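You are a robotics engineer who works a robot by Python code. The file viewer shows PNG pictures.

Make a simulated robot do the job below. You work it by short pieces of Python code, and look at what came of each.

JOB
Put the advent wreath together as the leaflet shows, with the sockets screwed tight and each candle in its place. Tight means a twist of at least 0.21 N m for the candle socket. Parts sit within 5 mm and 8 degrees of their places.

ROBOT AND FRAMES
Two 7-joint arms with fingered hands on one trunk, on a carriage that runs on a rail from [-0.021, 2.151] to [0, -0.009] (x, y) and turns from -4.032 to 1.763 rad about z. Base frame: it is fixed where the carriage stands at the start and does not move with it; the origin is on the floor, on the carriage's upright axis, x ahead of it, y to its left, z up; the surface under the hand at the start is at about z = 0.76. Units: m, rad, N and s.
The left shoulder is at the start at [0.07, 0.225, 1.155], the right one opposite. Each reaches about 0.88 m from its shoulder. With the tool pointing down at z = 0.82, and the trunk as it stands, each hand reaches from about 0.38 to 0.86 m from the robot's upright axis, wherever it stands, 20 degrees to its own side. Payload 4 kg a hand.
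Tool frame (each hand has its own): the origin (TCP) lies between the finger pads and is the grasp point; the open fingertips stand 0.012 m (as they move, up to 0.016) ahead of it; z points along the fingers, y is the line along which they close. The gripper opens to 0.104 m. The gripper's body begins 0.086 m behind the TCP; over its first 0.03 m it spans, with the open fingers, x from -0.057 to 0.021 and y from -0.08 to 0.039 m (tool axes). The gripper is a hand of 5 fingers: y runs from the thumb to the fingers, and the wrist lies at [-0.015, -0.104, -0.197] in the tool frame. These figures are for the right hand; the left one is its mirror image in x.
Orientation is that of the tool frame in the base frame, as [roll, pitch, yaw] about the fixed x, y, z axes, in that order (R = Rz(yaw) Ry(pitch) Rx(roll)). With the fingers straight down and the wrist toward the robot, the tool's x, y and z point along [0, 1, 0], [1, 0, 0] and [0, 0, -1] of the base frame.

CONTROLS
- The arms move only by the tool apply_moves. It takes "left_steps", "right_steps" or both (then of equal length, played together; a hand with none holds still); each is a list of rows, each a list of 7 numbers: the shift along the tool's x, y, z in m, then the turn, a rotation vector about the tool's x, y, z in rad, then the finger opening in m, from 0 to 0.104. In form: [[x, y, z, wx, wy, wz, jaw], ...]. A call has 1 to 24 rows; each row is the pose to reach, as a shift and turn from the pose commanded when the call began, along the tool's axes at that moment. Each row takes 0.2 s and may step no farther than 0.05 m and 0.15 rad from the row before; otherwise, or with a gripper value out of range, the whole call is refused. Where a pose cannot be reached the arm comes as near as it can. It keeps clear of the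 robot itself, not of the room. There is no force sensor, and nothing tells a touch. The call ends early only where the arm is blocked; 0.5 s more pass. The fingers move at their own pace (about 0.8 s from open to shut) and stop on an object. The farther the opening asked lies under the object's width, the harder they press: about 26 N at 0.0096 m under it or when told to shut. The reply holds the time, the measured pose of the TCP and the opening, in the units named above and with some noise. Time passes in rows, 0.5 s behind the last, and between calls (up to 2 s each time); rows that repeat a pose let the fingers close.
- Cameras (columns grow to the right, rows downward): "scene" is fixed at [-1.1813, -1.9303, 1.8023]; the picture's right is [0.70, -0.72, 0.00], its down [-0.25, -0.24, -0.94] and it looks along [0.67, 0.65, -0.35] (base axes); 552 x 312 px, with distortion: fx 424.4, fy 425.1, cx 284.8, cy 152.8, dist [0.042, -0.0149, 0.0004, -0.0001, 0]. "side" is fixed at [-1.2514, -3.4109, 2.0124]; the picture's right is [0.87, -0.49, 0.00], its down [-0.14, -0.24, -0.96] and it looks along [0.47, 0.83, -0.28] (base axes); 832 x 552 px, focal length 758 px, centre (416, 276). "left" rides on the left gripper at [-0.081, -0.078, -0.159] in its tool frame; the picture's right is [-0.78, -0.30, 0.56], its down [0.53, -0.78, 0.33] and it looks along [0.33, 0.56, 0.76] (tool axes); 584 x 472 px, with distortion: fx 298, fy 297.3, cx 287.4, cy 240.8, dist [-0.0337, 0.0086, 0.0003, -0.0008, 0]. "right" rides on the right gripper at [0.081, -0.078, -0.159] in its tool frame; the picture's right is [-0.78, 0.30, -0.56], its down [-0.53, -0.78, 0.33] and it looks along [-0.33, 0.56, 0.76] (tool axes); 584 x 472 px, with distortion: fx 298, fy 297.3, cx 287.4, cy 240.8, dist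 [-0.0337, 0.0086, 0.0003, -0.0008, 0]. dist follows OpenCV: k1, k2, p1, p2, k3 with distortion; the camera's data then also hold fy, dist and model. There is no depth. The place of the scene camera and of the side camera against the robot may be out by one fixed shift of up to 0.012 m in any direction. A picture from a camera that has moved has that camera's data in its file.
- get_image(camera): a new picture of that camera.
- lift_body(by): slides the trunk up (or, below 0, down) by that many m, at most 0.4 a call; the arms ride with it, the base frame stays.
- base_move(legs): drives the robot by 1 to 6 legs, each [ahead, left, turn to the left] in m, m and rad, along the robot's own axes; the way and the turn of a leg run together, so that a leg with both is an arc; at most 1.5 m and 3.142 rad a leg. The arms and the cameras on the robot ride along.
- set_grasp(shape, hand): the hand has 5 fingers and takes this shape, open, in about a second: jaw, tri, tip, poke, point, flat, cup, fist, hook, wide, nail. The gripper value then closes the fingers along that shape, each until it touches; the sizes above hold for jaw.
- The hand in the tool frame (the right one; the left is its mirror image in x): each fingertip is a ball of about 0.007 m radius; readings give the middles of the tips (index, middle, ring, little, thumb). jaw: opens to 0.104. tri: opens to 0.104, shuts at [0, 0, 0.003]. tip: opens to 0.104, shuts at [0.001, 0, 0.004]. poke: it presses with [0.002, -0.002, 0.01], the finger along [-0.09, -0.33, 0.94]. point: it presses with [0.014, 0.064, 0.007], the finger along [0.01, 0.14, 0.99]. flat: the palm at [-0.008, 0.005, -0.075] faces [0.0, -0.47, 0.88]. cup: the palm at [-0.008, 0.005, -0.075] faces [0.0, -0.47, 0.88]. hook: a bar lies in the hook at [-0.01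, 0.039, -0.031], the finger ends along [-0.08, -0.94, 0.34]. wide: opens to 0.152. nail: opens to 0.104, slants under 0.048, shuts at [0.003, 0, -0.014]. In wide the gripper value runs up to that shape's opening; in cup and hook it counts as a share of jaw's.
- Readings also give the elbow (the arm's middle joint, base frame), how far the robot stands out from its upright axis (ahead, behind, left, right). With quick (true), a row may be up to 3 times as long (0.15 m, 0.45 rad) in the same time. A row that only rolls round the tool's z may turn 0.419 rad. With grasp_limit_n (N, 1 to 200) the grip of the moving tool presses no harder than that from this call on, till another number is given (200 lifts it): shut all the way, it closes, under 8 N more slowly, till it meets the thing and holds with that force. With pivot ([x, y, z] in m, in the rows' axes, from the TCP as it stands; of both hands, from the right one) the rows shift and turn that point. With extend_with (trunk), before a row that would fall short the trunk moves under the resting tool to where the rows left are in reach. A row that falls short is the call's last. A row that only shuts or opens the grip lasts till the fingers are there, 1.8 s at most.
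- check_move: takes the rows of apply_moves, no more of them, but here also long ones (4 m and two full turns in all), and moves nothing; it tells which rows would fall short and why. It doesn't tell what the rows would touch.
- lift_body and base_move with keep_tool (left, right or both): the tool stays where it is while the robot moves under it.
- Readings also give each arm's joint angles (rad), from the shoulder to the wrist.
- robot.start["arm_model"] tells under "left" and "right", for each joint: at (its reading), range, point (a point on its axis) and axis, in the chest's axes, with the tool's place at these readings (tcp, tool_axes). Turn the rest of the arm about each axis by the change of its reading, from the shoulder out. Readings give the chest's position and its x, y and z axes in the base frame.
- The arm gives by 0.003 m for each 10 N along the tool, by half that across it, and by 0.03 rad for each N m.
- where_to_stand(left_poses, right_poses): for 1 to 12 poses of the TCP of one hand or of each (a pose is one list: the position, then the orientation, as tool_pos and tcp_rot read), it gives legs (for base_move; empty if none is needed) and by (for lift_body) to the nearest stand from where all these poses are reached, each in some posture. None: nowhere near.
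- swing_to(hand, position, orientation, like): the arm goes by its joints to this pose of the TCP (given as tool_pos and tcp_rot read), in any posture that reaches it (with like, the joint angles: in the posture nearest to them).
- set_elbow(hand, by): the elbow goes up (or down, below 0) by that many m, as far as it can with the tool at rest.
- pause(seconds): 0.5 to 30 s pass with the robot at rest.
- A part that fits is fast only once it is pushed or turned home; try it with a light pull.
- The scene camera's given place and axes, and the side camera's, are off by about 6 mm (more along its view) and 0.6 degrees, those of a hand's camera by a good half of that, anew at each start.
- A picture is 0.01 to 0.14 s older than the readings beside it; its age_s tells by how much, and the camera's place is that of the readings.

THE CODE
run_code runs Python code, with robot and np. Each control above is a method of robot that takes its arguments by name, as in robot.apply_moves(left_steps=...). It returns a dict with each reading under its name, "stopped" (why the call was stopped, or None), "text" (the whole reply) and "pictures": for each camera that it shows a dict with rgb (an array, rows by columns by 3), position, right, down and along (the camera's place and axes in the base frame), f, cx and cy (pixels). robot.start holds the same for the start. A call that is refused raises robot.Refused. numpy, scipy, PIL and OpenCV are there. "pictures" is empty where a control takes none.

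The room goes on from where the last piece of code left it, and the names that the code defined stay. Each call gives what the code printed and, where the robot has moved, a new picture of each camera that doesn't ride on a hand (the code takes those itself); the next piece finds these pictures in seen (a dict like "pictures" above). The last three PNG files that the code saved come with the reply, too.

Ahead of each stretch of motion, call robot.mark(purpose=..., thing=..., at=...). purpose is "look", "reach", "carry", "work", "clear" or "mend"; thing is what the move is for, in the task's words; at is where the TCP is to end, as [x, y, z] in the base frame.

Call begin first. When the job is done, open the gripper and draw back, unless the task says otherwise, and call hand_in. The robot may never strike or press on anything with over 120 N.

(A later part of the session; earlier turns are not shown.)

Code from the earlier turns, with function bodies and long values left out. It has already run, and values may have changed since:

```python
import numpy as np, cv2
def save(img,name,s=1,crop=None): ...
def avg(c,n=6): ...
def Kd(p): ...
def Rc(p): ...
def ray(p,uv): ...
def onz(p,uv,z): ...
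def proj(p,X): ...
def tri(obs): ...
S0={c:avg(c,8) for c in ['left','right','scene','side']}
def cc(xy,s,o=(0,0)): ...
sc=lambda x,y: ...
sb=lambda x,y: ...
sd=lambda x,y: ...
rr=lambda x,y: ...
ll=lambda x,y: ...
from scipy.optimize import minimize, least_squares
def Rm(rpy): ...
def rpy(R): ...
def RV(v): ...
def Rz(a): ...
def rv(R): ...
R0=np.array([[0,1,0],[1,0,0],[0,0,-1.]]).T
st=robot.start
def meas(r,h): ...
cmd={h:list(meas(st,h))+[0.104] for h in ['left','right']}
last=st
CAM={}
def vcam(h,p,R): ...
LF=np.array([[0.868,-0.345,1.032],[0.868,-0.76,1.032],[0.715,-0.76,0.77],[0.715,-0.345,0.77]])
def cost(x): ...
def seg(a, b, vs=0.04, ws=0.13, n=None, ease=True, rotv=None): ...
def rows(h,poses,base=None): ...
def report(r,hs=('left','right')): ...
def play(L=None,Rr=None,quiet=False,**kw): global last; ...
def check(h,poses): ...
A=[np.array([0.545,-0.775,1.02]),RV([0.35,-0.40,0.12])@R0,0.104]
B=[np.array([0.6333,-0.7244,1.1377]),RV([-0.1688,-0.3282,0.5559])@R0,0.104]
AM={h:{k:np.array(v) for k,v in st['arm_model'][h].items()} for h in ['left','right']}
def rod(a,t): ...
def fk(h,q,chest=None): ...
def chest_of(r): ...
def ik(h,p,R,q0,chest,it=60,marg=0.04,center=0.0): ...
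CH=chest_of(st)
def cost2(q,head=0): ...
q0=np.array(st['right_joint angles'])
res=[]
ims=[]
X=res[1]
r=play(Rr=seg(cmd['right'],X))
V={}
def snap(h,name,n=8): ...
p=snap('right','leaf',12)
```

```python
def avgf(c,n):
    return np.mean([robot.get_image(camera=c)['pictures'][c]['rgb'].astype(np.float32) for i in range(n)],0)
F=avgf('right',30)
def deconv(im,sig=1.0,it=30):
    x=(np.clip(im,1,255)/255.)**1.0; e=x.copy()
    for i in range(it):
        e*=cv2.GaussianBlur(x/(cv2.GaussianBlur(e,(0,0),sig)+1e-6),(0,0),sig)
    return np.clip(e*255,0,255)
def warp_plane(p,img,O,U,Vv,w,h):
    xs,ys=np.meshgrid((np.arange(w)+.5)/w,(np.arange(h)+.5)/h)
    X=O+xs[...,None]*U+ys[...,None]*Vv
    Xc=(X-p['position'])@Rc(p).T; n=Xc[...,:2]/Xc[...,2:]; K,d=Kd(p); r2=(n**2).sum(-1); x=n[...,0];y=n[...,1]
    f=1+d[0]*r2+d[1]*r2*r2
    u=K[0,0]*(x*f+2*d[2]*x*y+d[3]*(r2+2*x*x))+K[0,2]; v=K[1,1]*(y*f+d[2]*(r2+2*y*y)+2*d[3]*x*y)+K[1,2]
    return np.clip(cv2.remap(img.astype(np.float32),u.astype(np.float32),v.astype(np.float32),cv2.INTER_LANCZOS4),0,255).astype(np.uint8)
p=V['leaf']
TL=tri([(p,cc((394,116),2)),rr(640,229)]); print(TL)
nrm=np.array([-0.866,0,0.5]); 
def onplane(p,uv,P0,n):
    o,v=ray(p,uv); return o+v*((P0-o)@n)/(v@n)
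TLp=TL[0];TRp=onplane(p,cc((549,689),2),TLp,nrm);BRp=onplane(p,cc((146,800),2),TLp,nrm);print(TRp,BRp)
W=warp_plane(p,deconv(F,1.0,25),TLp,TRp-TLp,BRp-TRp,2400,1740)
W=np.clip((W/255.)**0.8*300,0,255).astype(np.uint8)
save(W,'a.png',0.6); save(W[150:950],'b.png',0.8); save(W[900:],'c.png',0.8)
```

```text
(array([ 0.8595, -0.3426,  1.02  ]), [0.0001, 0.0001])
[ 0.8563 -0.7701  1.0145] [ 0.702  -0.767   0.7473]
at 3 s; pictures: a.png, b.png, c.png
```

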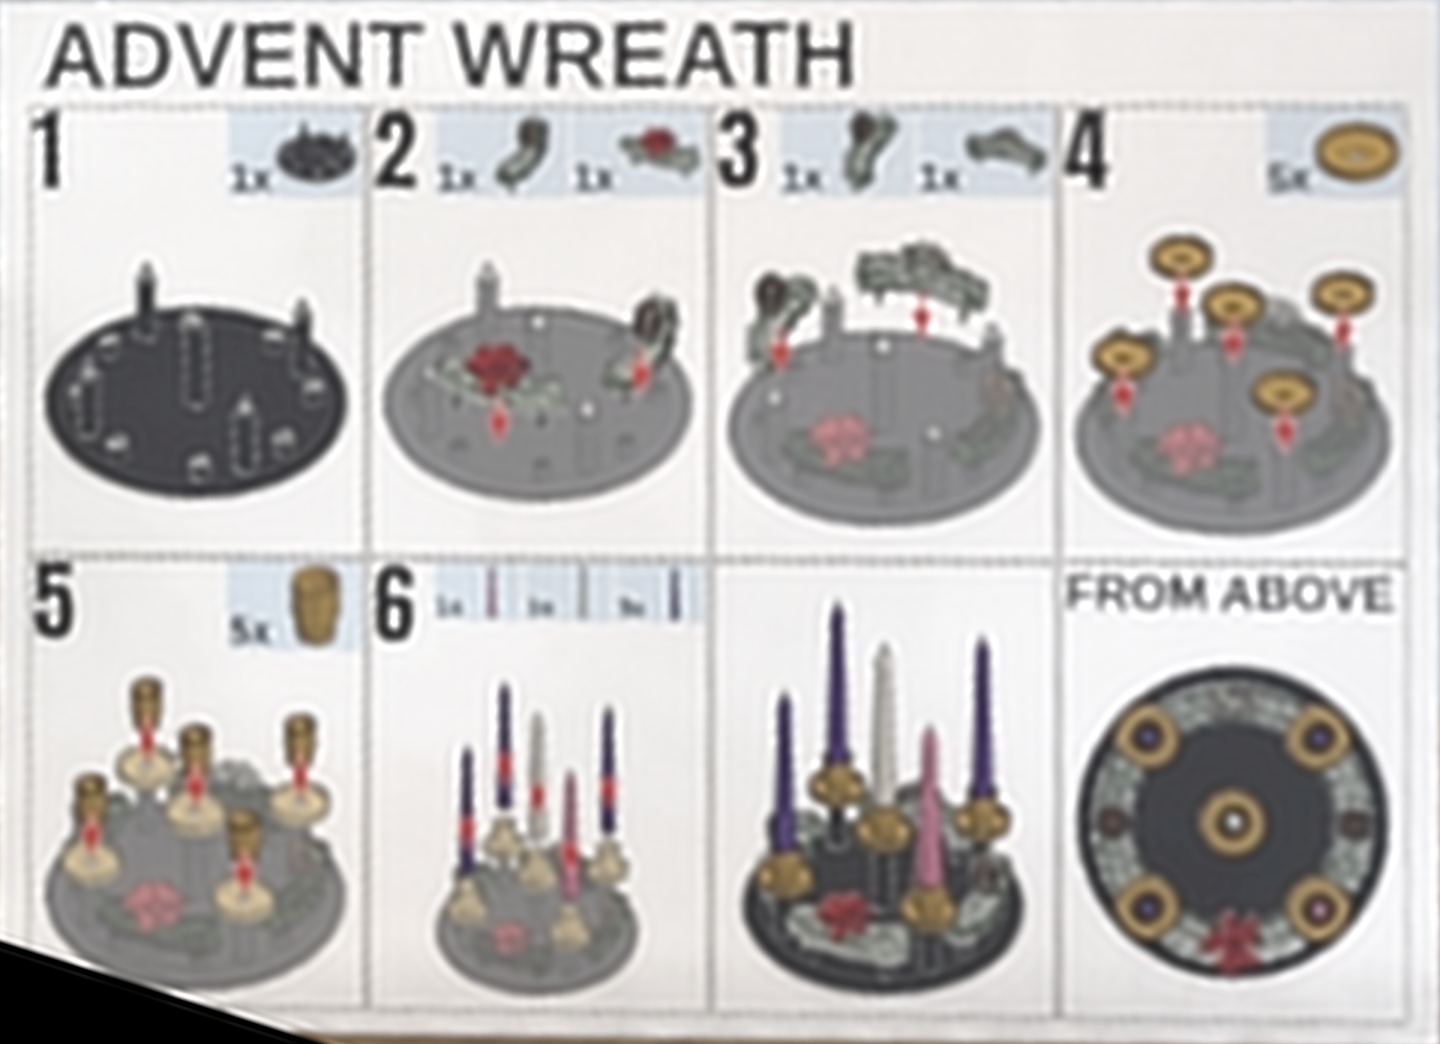

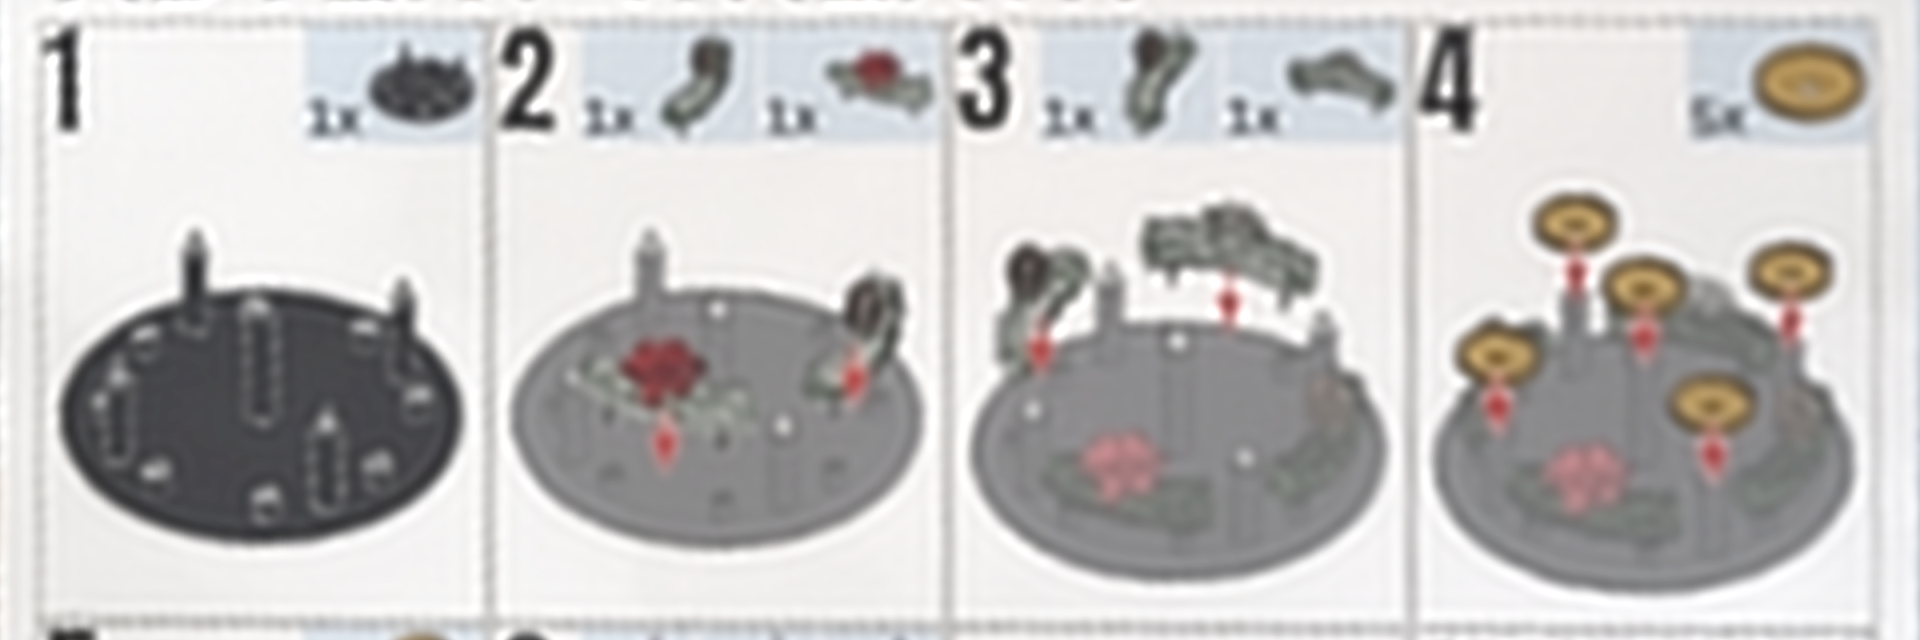

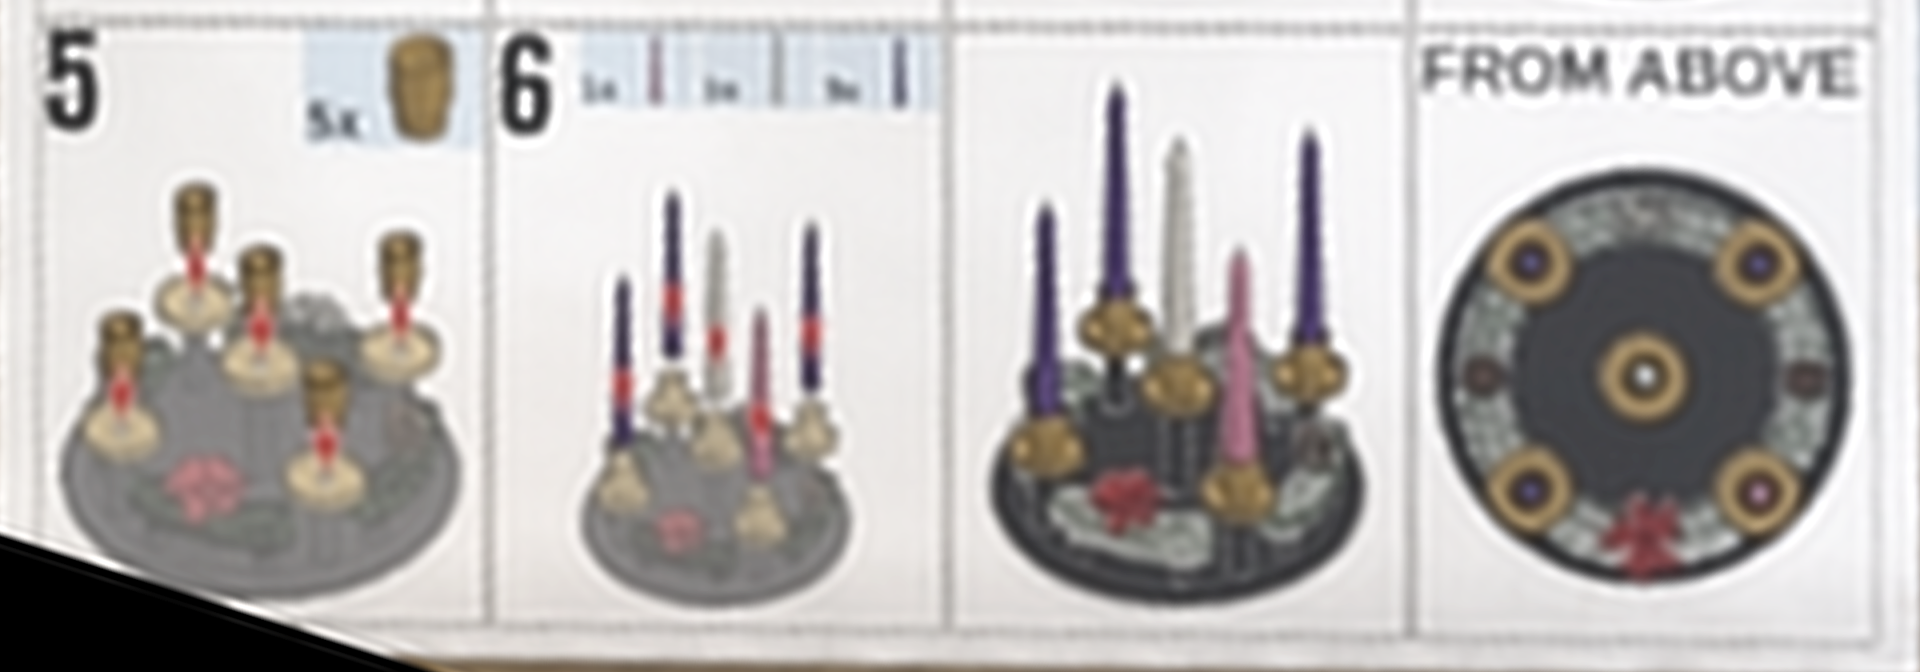

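```python
def chest(head=0,dz=0,y=0): return (np.array([0,y,1.155+dz]),Rz(head))
def yawrange(h,p,ch,tilt=None,step=0.1,seeds=6):
    # feasible yaw offsets (deg) following continuously from a natural posture
    sh=ch[0]+ch[1]@np.array([0.07,0.225 if h=='left' else -0.225,0]); a0=np.arctan2(p[1]-sh[1],p[0]-sh[0])
    T=np.eye(3) if tilt is None else tilt
    bestr=None
    for off in (0,0.7,-0.7):
        q,e=ik(h,p,Rz(a0+off)@R0@T,[0.5,0.8,0,1.3,0.8,-1.2,0],ch,it=150,center=0.1)
        if e>1e-3: continue
        out=[]
        for sgn in (-1,1):
            qq=q.copy();a=a0+off
            while abs(a-a0)<4.5:
                q2,e=ik(h,p,Rz(a+sgn*step)@R0@T,qq,ch,it=25,center=0.1)
                if e>1.5e-3 or np.abs(q2-qq).max()>0.9: break
                qq=q2;a+=sgn*step
            out.append(int(np.degrees(a)))
        return out
    return None
pts=dict(wC=[0.515,-0.42,0.87],wR=[0.485,-0.515,0.8],wL=[0.545,-0.325,0.8],wF=[0.42,-0.39,0.8],wB=[0.61,-0.45,0.8],s2=[0.555,0.107,0.8],s1=[0.645,0.107,0.8],bow=[0.65,0.26,0.8],pl=[0.47,0.3,0.78],cand=[0.745,0.08,0.9])
import time;t=time.time()
for h,head,dz in [('right',0,0),('right',0.3,0),('right',0.3,-0.15),('right',-0.4,0),('left',0,0),('left',-0.5,0),('left',-0.8,0)]:
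    print(h,head,dz,{k:yawrange(h,np.array(v),chest(head,dz)) for k,v in pts.items()})
print(time.time()-t)
```

```text
right 0 0 {'wC': [-138, 182], 'wR': [-160, 159], 'wL': [-212, 194], 'wF': [-139, 209], 'wB': [-148, 86], 's2': [-63, 143], 's1': [-38, 93], 'bow': None, 'pl': [35, 92], 'cand': [-15, 52]}
right 0.3 0 {'wC': [-133, 187], 'wR': [-242, 163], 'wL': [-120, 205], 'wF': [-269, 206], 'wB': [-171, 126], 's2': [-50, 230], 's1': [-89, 133], 'bow': [-21, 92], 'pl': [-30, 153], 'cand': [-61, 92]}
right 0.3 -0.15 {'wC': [-64, 181], 'wR': [-93, 118], 'wL': [-149, 205], 'wF': [-17, 143], 'wB': [-165, 137], 's2': [-107, 230], 's1': [-101, 145], 'bow': [-33, 104], 'pl': [-35, 164], 'cand': [-56, 92]}
right -0.4 0 {'wC': [-167, 112], 'wR': [-154, 79], 'wL': [-117, 105], 'wF': [-116, 192], 'wB': [-93, 44], 's2': [24, 59], 's1': None, 'bow': None, 'pl': None, 'cand': None}
left 0 0 {'wC': None, 'wR': None, 'wL': None, 'wF': None, 'wB': None, 's2': [-214, 77], 's1': [-120, 114], 'bow': [-105, 129], 'pl': [-218, 113], 'cand': [-69, 62]}
left -0.5 0 {'wC': [-122, 9], 'wR': None, 'wL': [-144, 50], 'wF': [-157, 20], 'wB': None, 's2': [-237, 100], 's1': [-213, 193], 'bow': [-194, 131], 'pl': [-222, 264], 'cand': [-128, 129]}
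left -0.8 0 {'wC': [-163, 60], 'wR': [-123, 2], 'wL': [-195, 56], 'wF': [-221, 18], 'wB': [-105, 14], 's2': [-246, 234], 's1': [-217, 212], 'bow': [-192, 225], 'pl': [-209, 277], 'cand': [-191, 134]}
42.807708501815796
at 3 s; pictures: none, as the robot has not moved
```

```python
def circ(c,r,n=40): 
    a=np.linspace(0,2*np.pi,n); return np.c_[c[0]+r*np.cos(a),c[1]+r*np.sin(a),np.full(n,c[2])]
def preview(h,p,R,things):
    im=S0[h]['rgb'].copy()//2; c=vcam(h,np.array(p),R)
    for t in things:
        t=np.array(t); d=(t-c['position'])@c['along']
        if (d>0.02).all(): cv2.polylines(im,[np.clip(proj(c,t),-3000,3000).astype(np.int32)],False,(255,255,0),1)
    return im
WR=[circ([0.515,-0.42,0.765],0.13)]+[[[x,y,0.765],[x,y,0.84]] for x,y in [(0.515,-0.42),(0.604,-0.373),(0.468,-0.331),(0.426,-0.467),(0.562,-0.509)]]
TRAY=[circ([0.47,0.3,0.78],0.06),circ([0.65,0.26,0.8],0.06),circ([0.555,0.107,0.8],0.05),circ([0.645,0.107,0.8],0.05)]+[circ([0.41,y,0.77],0.027) for y in (0.28,0.19,0.11,0.0)]
pR=np.array([0.43,-0.55,0.99]);RRr=Rz(-0.1)@R0
pL=np.array([0.50,0.36,0.99]);RL=Rz(-0.6)@R0
a=np.hstack([preview('right',pR,RRr,WR),preview('right',Rz(.3)@pR,Rz(.3)@RRr,WR)])
b=np.hstack([preview('left',pL,RL,TRAY),preview('left',Rz(.3)@pL,Rz(.3)@RL,TRAY)])
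save(np.vstack([a,b]),'a.png')
check('right',seg(cmd['right'],[pR,RRr,.104]));check('left',seg(cmd['left'],[pL,RL,.104]));
```

```text
every row is in reach
right fingertips at the last pose, as now bent (base frame): [[0.489, -0.55, 0.987], [0.488, -0.568, 0.986], [0.486, -0.584, 0.99], [0.483, -0.599, 1.009], [0.372, -0.545, 0.988]]
every row is in reach
left fingertips at the last pose, as now bent (base frame): [[0.544, 0.322, 0.986], [0.555, 0.336, 0.985], [0.565, 0.349, 0.989], [0.571, 0.363, 1.008], [0.451, 0.393, 0.987]]
at 3 s; pictures: scene, side, a.png
```

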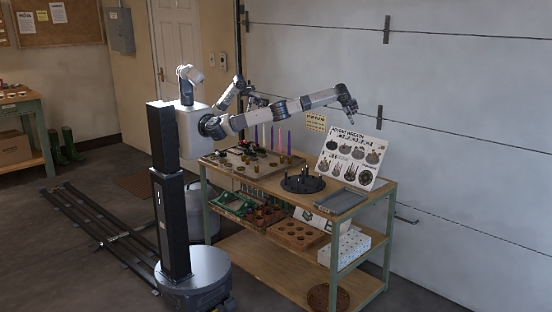

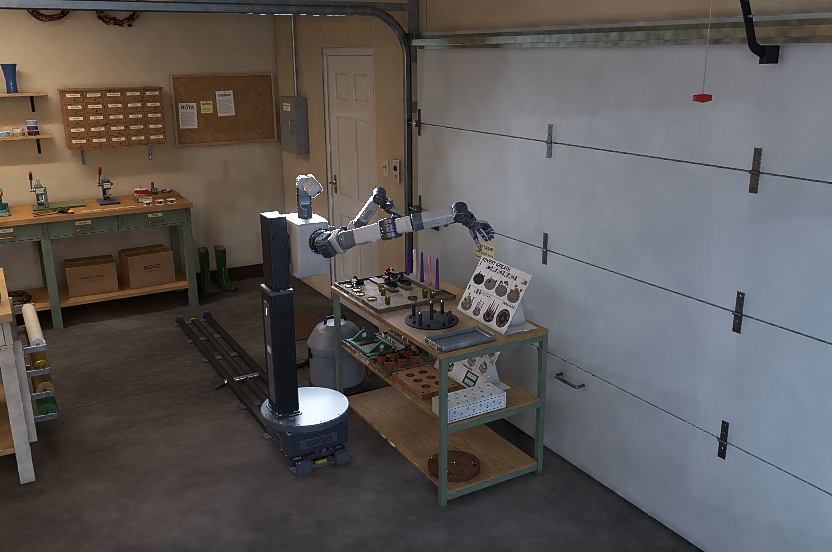

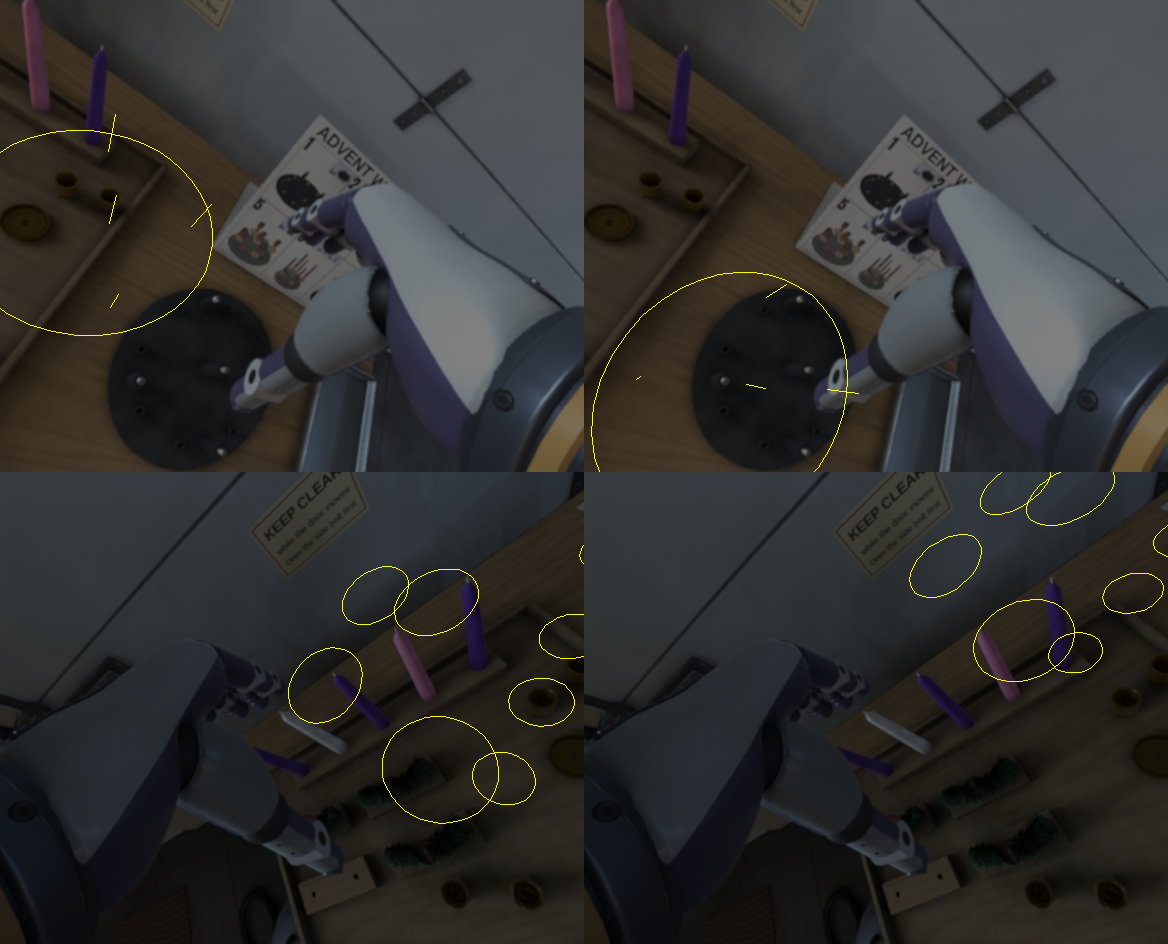

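```python
pR=np.array([0.44,-0.52,0.97]);RRr=Rz(0.05)@R0
pL=np.array([0.52,0.35,0.95]);RL=Rz(-0.6)@R0
robot.mark(purpose='look',thing='wreath base and sprigs',at=[float(v) for v in pR])
r=play(L=seg(cmd['left'],[pL,RL,.104],n=12),Rr=seg(cmd['right'],[pR,RRr,.104],n=12))
V['r0']=dict(S0['right'],hand='right',tcp=meas(st,'right'));V['l0']=dict(S0['left'],hand='left',tcp=meas(st,'left'))
def bright(im,g=0.65): return np.clip((im/255.)**g*255,0,255).astype(np.uint8)
save(bright(snap('right','r1',12)['rgb']),'a.png',2)
save(bright(snap('left','l1',12)['rgb']),'b.png',2)
```

```text
left pos [0.5202 0.3514 0.9496] err mm [ 0.2  1.4 -0.4] rot err [0.004 0.002 0.002] gap 0.1037 q [0.504, 1.093, -0.229, 1.883, 1.353, -1.353, -0.168]
right pos [ 0.4383 -0.5193  0.9698] err mm [-1.7  0.7 -0.2] rot err [ 0.    -0.001 -0.007] gap 0.1037 q [-0.384, 1.18, 0.737, 1.918, 1.295, -1.339, 0.035]
at 6 s; pictures: scene, side, a.png, b.png
```

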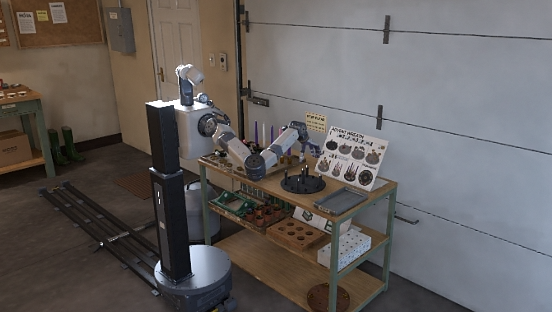

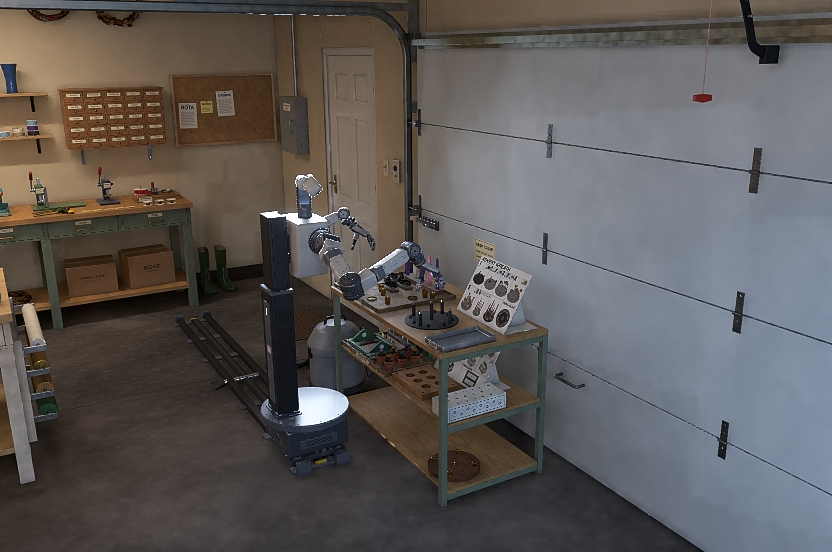

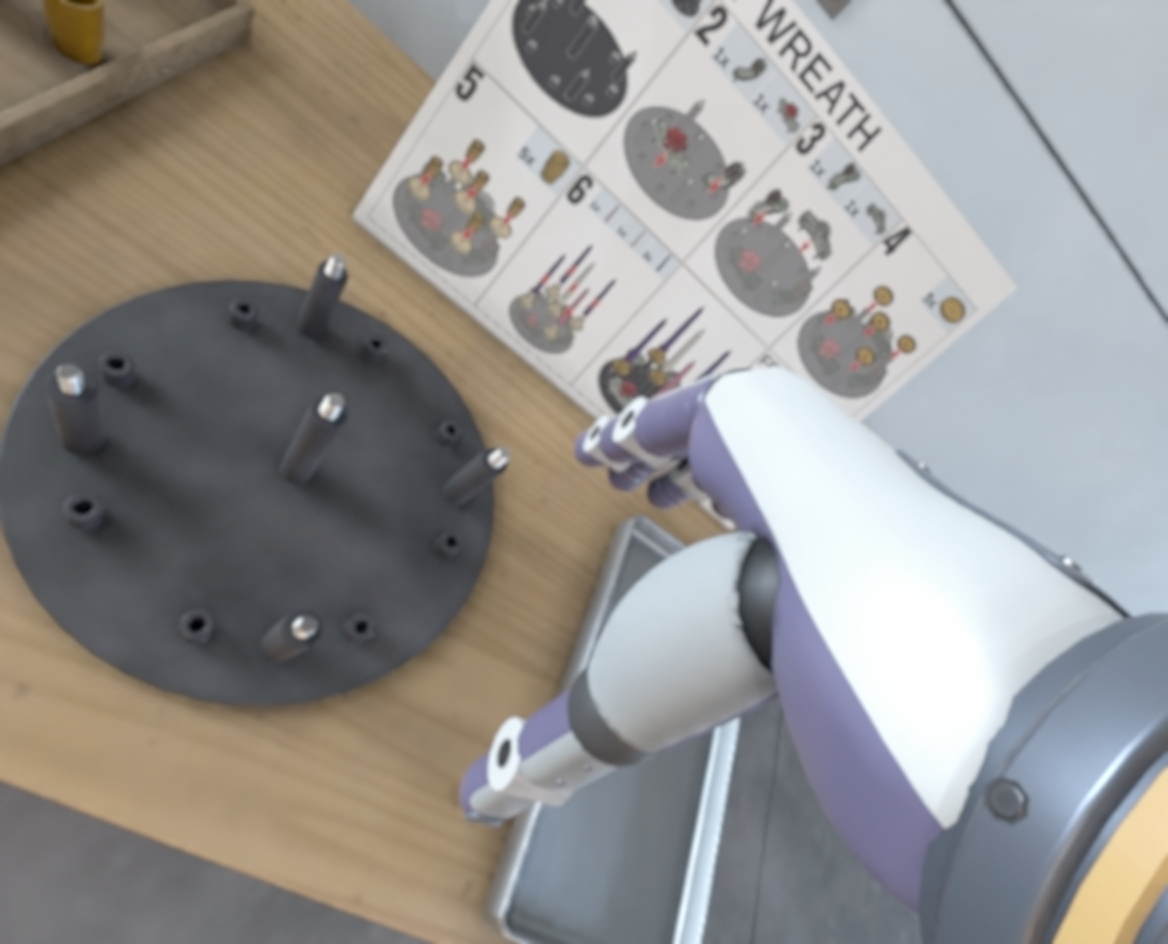

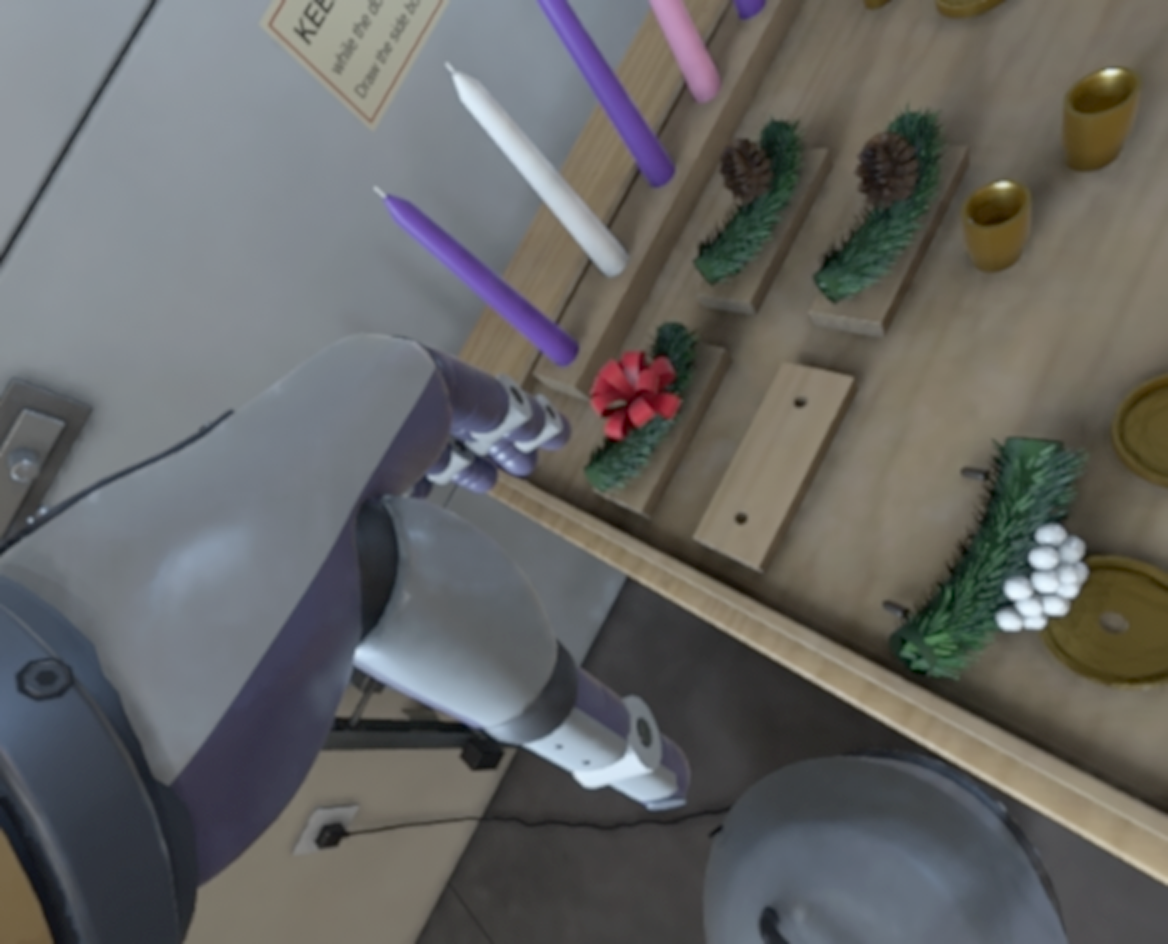

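```python
print(last['right_elbow'],last['left_elbow'])
robot.mark(purpose='reach',thing='sprigs in the tray',at=[float(v) for v in Rz(.3)@pR])
r=robot.base_move(legs=[[0,0,0.3]]); last=r; print(r['text'])
def resync(r,hs=('left','right')):
    for h in hs: cmd[h][0],cmd[h][1]=meas(r,h)
hd=r['robot x, y, heading']
for h in cmd:
    dR=Rz(hd[2]-0.001); cmd[h][0]=dR@(cmd[h][0]-np.array([-0.0023,-0.0004,0]))+np.array([hd[0],hd[1],0]); cmd[h][1]=dR@cmd[h][1]
report(r)
save(bright(snap('right','r2',12)['rgb']),'a.png',2)
save(bright(snap('left','l2',12)['rgb']),'b.png',2)
```

```text
[0.0415, -0.5438, 1.0419] [0.1654, 0.525, 1.0251]
time_s: 7.0
left_tool_pos: [0.3927, 0.4874, 0.9508]
left_tcp_rot: [-3.138, -0.002, 1.274]
left_finger_gap: 0.1037
left_shape: jaw
left_fingertips: [[-0.0062, 0.0585, 0.0033], [0.0114, 0.0593, 0.0039], [0.0281, 0.0595, -0.0004], [0.0431, 0.0568, -0.0187], [0.0003, -0.0592, 0.0008]]
left_joint angles: [0.506, 1.091, -0.23, 1.885, 1.351, -1.353, -0.166]
left_elbow: [0.0011, 0.5477, 1.0241]
right_tool_pos: [0.5741, -0.3667, 0.9686]
right_tcp_rot: [-3.14, 0.0, 1.918]
right_finger_gap: 0.1037
right_shape: jaw
right_fingertips: [[0.0064, 0.0576, 0.0021], [-0.0114, 0.0583, 0.0041], [-0.0286, 0.0594, -0.0003], [-0.0428, 0.0562, -0.0194], [-0.0003, -0.0595, 0.0018]]
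right_joint angles: [-0.382, 1.183, 0.737, 1.918, 1.297, -1.34, 0.033]
right_elbow: [0.1987, -0.5064, 1.0401]
trunk travel left (down, up): [-0.651, 0.289]
robot x, y, heading: [0.0023, -0.0013, 0.301]
stands out: [0.802, 0.228, 2.307, 0.611]
chest position: [-0.0005, -0.001, 1.1553]
chest axes: [[0.955, 0.2968, 0.0001], [-0.2968, 0.955, 0.0005], [0.0001, -0.0005, 1.0]]
left pos [0.3927 0.4874 0.9508] err mm [-5.  -0.4  0.8] rot err [0.003 0.003 0.003] gap 0.1037 q [0.506, 1.091, -0.23, 1.885, 1.351, -1.353, -0.166]
right pos [ 0.5741 -0.3667  0.9686] err mm [-4.3  0.3 -1.4] rot err [-0.001  0.001 -0.003] gap 0.1037 q [-0.382, 1.183, 0.737, 1.918, 1.297, -1.34, 0.033]
at 7 s; pictures: scene, side, a.png, b.png
```

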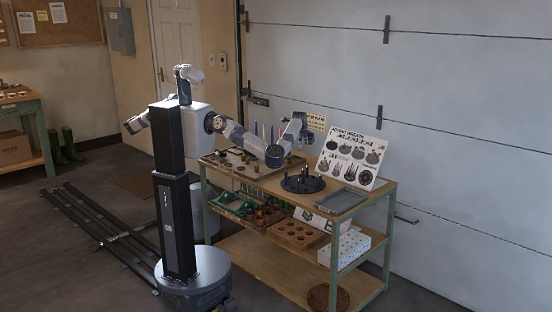

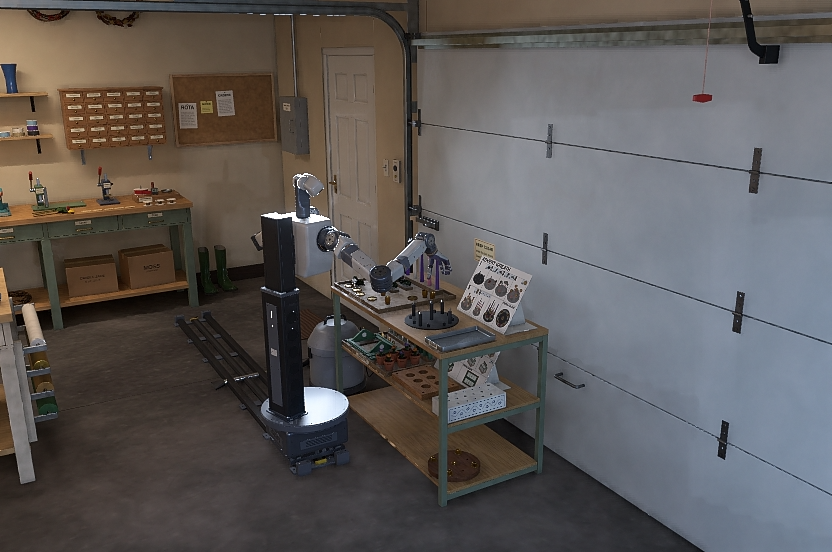

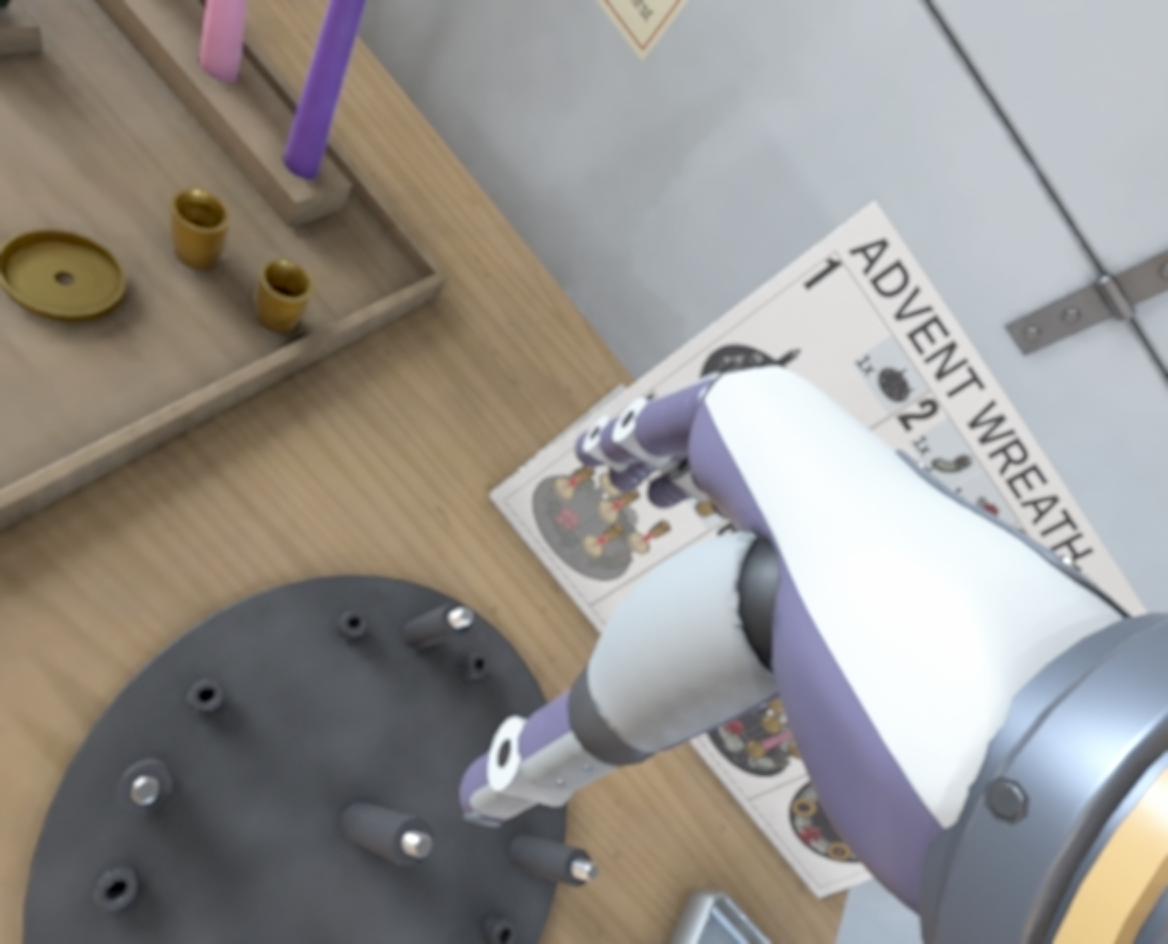

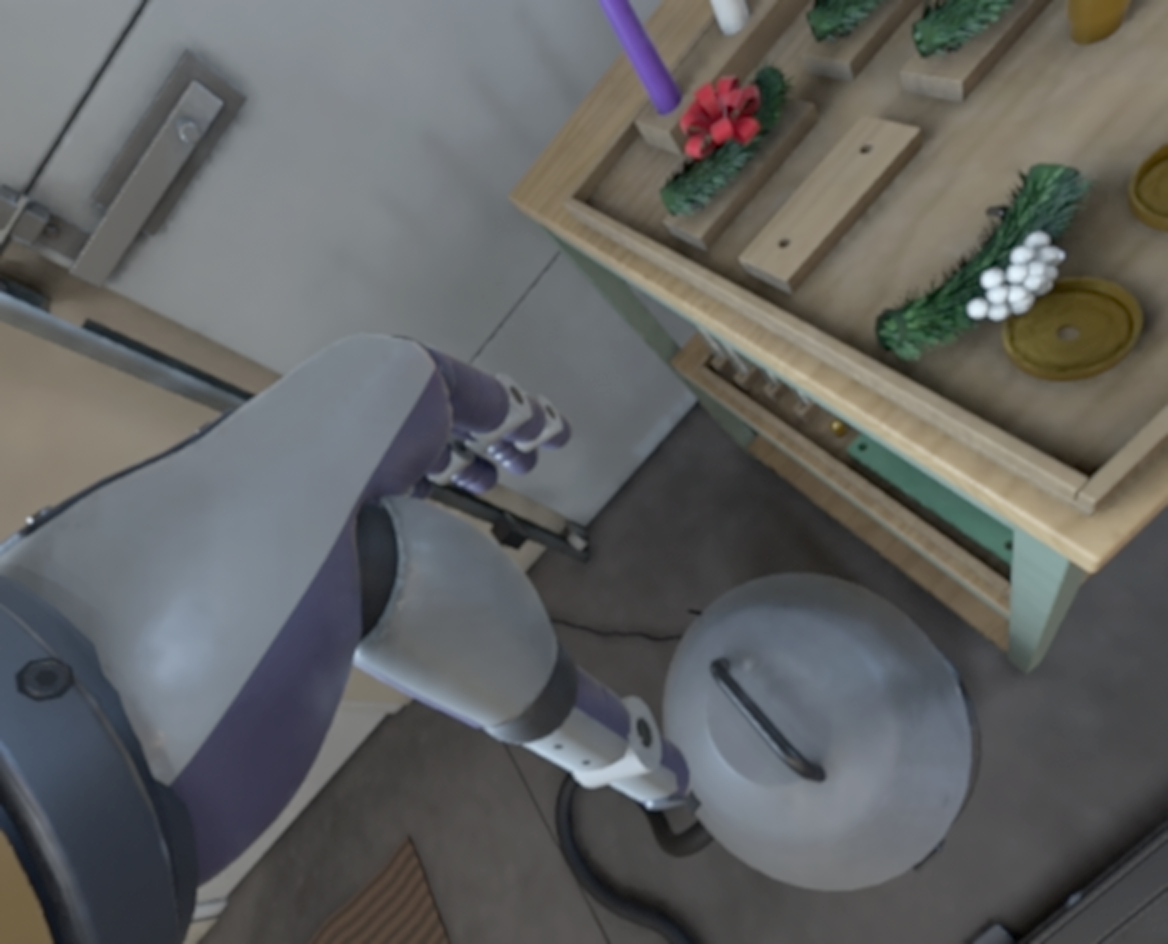

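```python
cmd['right'][0]=Rz(.3)@pR; cmd['right'][1]=Rz(.3)@RRr; cmd['left'][0]=Rz(.3)@pL; cmd['left'][1]=Rz(.3)@RL
report(last)
for k,p in V.items():
    tp,tR=p['tcp']; M=Rc(p)@tR
    print(k,tR.T@(p['position']-tp), rv(M@CAM[p['hand']][1].T), (p['cmd'][1].T@(p['position']-p['cmd'][0]) if 'cmd' in p else None))
for i in range(4):
    p=robot.get_image(camera='right')['pictures']['right']; print(repr(p['position'].tolist()),p['along'].tolist())
for i in range(3):
    r=robot.check_move(right_steps=[[0,0,0,0,0,0,0.104]]); print(r.keys())
print(st['text'])
```

```text
left pos [0.3927 0.4874 0.9508] err mm [-0.6 -0.6  0.8] rot err [0.003 0.003 0.003] gap 0.1037 q [0.506, 1.091, -0.23, 1.885, 1.351, -1.353, -0.166]
right pos [ 0.5741 -0.3667  0.9686] err mm [ 0.1  0.  -1.4] rot err [-0.001  0.001 -0.003] gap 0.1037 q [-0.382, 1.183, 0.737, 1.918, 1.297, -1.34, 0.033]
leaf [ 0.0801 -0.0774 -0.1565] [-0.0035  0.001  -0.001 ] [ 0.0806 -0.0767 -0.1548]
r0 [ 0.0797 -0.0776 -0.1575] [0. 0. 0.] None
l0 [-0.0812 -0.0789 -0.1571] [0. 0. 0.] None
r1 [ 0.0807 -0.0769 -0.1583] [-0.0019  0.0036 -0.0002] [ 0.082  -0.0781 -0.1581]
l1 [-0.0826 -0.0791 -0.1581] [-0.0026 -0.0004 -0.002 ] [-0.0818 -0.079  -0.1578]
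r2 [ 0.0813 -0.0772 -0.1584] [-0.0043  0.0013 -0.0017] [ 0.0833 -0.0806 -0.1571]
l2 [-0.0809 -0.0802 -0.1576] [-0.0016  0.0013 -0.0012] [-0.0834 -0.084  -0.1585]
[0.4741, -0.3164, 1.1271] [0.636, -0.1237, -0.7617]
[0.4741, -0.3164, 1.1271] [0.636, -0.1237, -0.7617]
[0.4741, -0.3164, 1.1271] [0.636, -0.1237, -0.7617]
[0.4741, -0.3164, 1.1271] [0.636, -0.1237, -0.7617]
dict_keys(['stopped', 'text', 'every row is in reach', 'right fingertips at the last pose, as now bent (base frame)', 'pictures'])
dict_keys(['stopped', 'text', 'every row is in reach', 'right fingertips at the last pose, as now bent (base frame)', 'pictures'])
dict_keys(['stopped', 'text', 'every row is in reach', 'right fingertips at the last pose, as now bent (base frame)', 'pictures'])
time_s: 0.0
left_tool_pos: [0.6168, 0.1001, 1.0934]
left_tcp_rot: [-3.141, 0.0, 1.571]
left_finger_gap: 0.1035
left_shape: jaw
left_fingertips: [[-0.0062, 0.0585, 0.0033], [0.0114, 0.0593, 0.0039], [0.0281, 0.0595, -0.0004], [0.0431, 0.0568, -0.0187], [0.0003, -0.0592, 0.0008]]
left_joint angles: [1.19, 0.197, -0.552, 1.658, 0.475, -2.011, 0.625]
left_elbow: [0.3875, 0.2817, 1.0484]
right_tool_pos: [0.5253, -0.337, 1.113]
right_tcp_rot: [3.142, -0.001, 1.572]
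right_finger_gap: 0.1038
right_shape: jaw
right_fingertips: [[0.0064, 0.0576, 0.0021], [-0.0114, 0.0583, 0.0041], [-0.0286, 0.0594, -0.0003], [-0.0428, 0.0562, -0.0194], [-0.0003, -0.0595, 0.0018]]
right_joint angles: [-0.267, 2.162, 0.41, 1.948, 1.731, -0.911, 0.703]
right_elbow: [0.138, -0.5044, 1.3396]
trunk travel left (down, up): [-0.65, 0.29]
robot x, y, heading: [-0.0023, -0.0004, 0.001]
stands out: [0.693, 0.228, 2.372, 0.583]
chest position: [0.0003, -0.0002, 1.1551]
chest axes: [[1.0, 0.0, 0.0], [0.0, 1.0, 0.0], [0.0, 0.0, 1.0]]
at 7 s; pictures: scene, side
```

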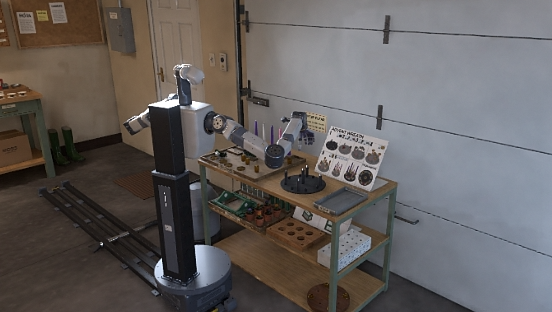

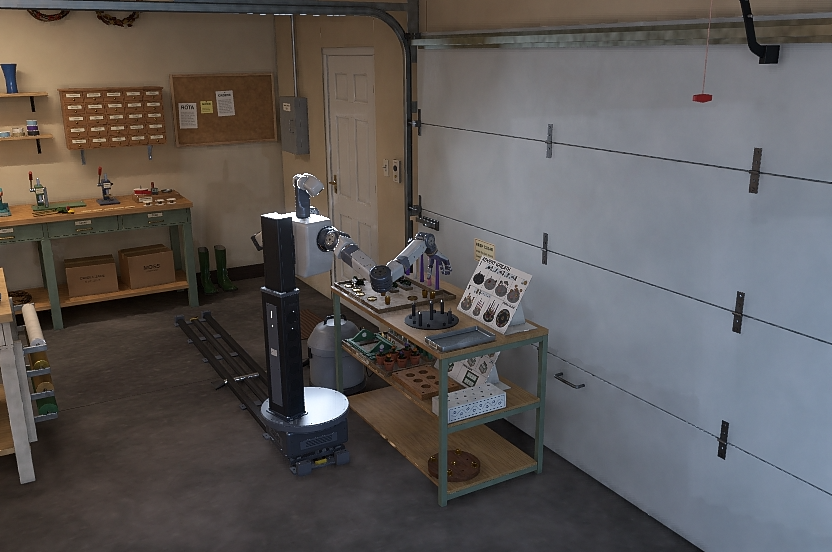

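```python
def gray(p): return cv2.cvtColor(p['rgb'],cv2.COLOR_RGB2GRAY).astype(np.float32)
def blob(p,uv,rad=3.5,sign=-1):
    G=gray(p); u,v=uv
    Gs=cv2.GaussianBlur(G,(0,0),1.0)*sign
    x0,y0=int(round(u)),int(round(v)); w=2
    sub=Gs[max(0,y0-w):y0+w+1,max(0,x0-w):x0+w+1]; j,i=np.unravel_index(np.argmax(sub),sub.shape); u,v=max(0,x0-w)+i,max(0,y0-w)+j
    ys,xs=np.mgrid[:G.shape[0],:G.shape[1]]
    for it in range(4):
        d=np.hypot(xs-u,ys-v); m=d<=rad; ring=(d>rad-0.7)&(d<rad+1.0)
        S=G*sign; bg=np.median(S[ring]); pk=S[m].max(); wgt=np.clip(S-(bg+0.35*(pk-bg)),0,None)*m
        u,v=(wgt*xs).sum()/wgt.sum(),(wgt*ys).sum()/wgt.sum()
    return np.array([u,v])
OB={}  # name -> {view: uv}
def add(name,view,xy,s=2,o=(0,0),ref=None,rad=3.5):
    uv=np.array(cc(xy,s,o))
    if ref: uv=blob(V[view],uv,rad,ref)
    OB.setdefault(name,{})[view]=uv
# holes: F1 (front,left) F2 (front,right) R1 (right,near) R2 (right,far) B1 (back,right) B2 (back,left) L1 (left,far) L2 (left,near)
for n,xy in dict(F1=(279,821),F2=(359,889),R1=(462,861),B1=(512,677),B2=(452,618),L1=(360,621),L2=(282,697)).items(): add(n,'r0',xy,ref=-1,rad=2.8)
for n,xy in dict(F1=(82,507),F2=(197,624),R1=(361,627),R2=(451,541),B1=(451,429),B2=(376,344),L1=(244,309),L2=(116,363)).items(): add(n,'r1',xy,ref=-1,rad=4)
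for n,xy in dict(F1=(117,888),B2=(479,664),L1=(354,622),L2=(206,695),R2=(505,935)).items(): add(n,'r2',xy,ref=-1,rad=4)
for n in OB:
    if len(OB[n])>1: print(n,tri([(V[v],uv) for v,uv in OB[n].items()]))
def crop(view,uv,w=25,s=8,g=0.65):
    im=np.pad(V[view]['rgb'],((100,100),(100,100),(0,0))); x,y=int(round(uv[0]))+100,int(round(uv[1]))+100
    return cv2.resize(bright(im[y-w:y+w,x-w:x+w],g),None,fx=s,fy=s,interpolation=cv2.INTER_CUBIC)
save(np.vstack([np.hstack([crop('r1',np.array(xy)/2) for xy in [(72,400),(325,285),(320,430),(485,470)]]),np.hstack([crop('r1',(150,317))]+[crop('r2',np.array(xy)/2) for xy in [(145,788),(445,625),(395,838)]]),np.hstack([crop('r2',np.array(xy)/2) for xy in [(560,862),(200,228),(283,295),(62,277)]])]),'a.png')
save(bright(V['l1']['rgb']),'b.png',7,(425,195,584,355))
save(bright(V['l2']['rgb']),'c.png',7,(420,60,584,205))
```

```text
F1 (array([ 0.4303, -0.3565,  0.782 ]), [0.0012, 0.0008, 0.0016])
F2 (array([ 0.4077, -0.4292,  0.7855]), [0.0003, 0.0003])
R1 (array([ 0.4452, -0.4985,  0.7863]), [0.0007, 0.0007])
B1 (array([ 0.5872, -0.4821,  0.7852]), [0.0007, 0.0007])
B2 (array([ 0.61  , -0.4098,  0.7826]), [0.0011, 0.0007, 0.0013])
L1 (array([ 0.5722, -0.34  ,  0.7835]), [0.001, 0.0006, 0.0013])
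L2 (array([ 0.4997, -0.3185,  0.7833]), [0.001, 0.0008, 0.0013])
R2 (array([ 0.52  , -0.5207,  0.781 ]), [0.0005, 0.0005])
at 7 s; pictures: a.png, b.png, c.png
```

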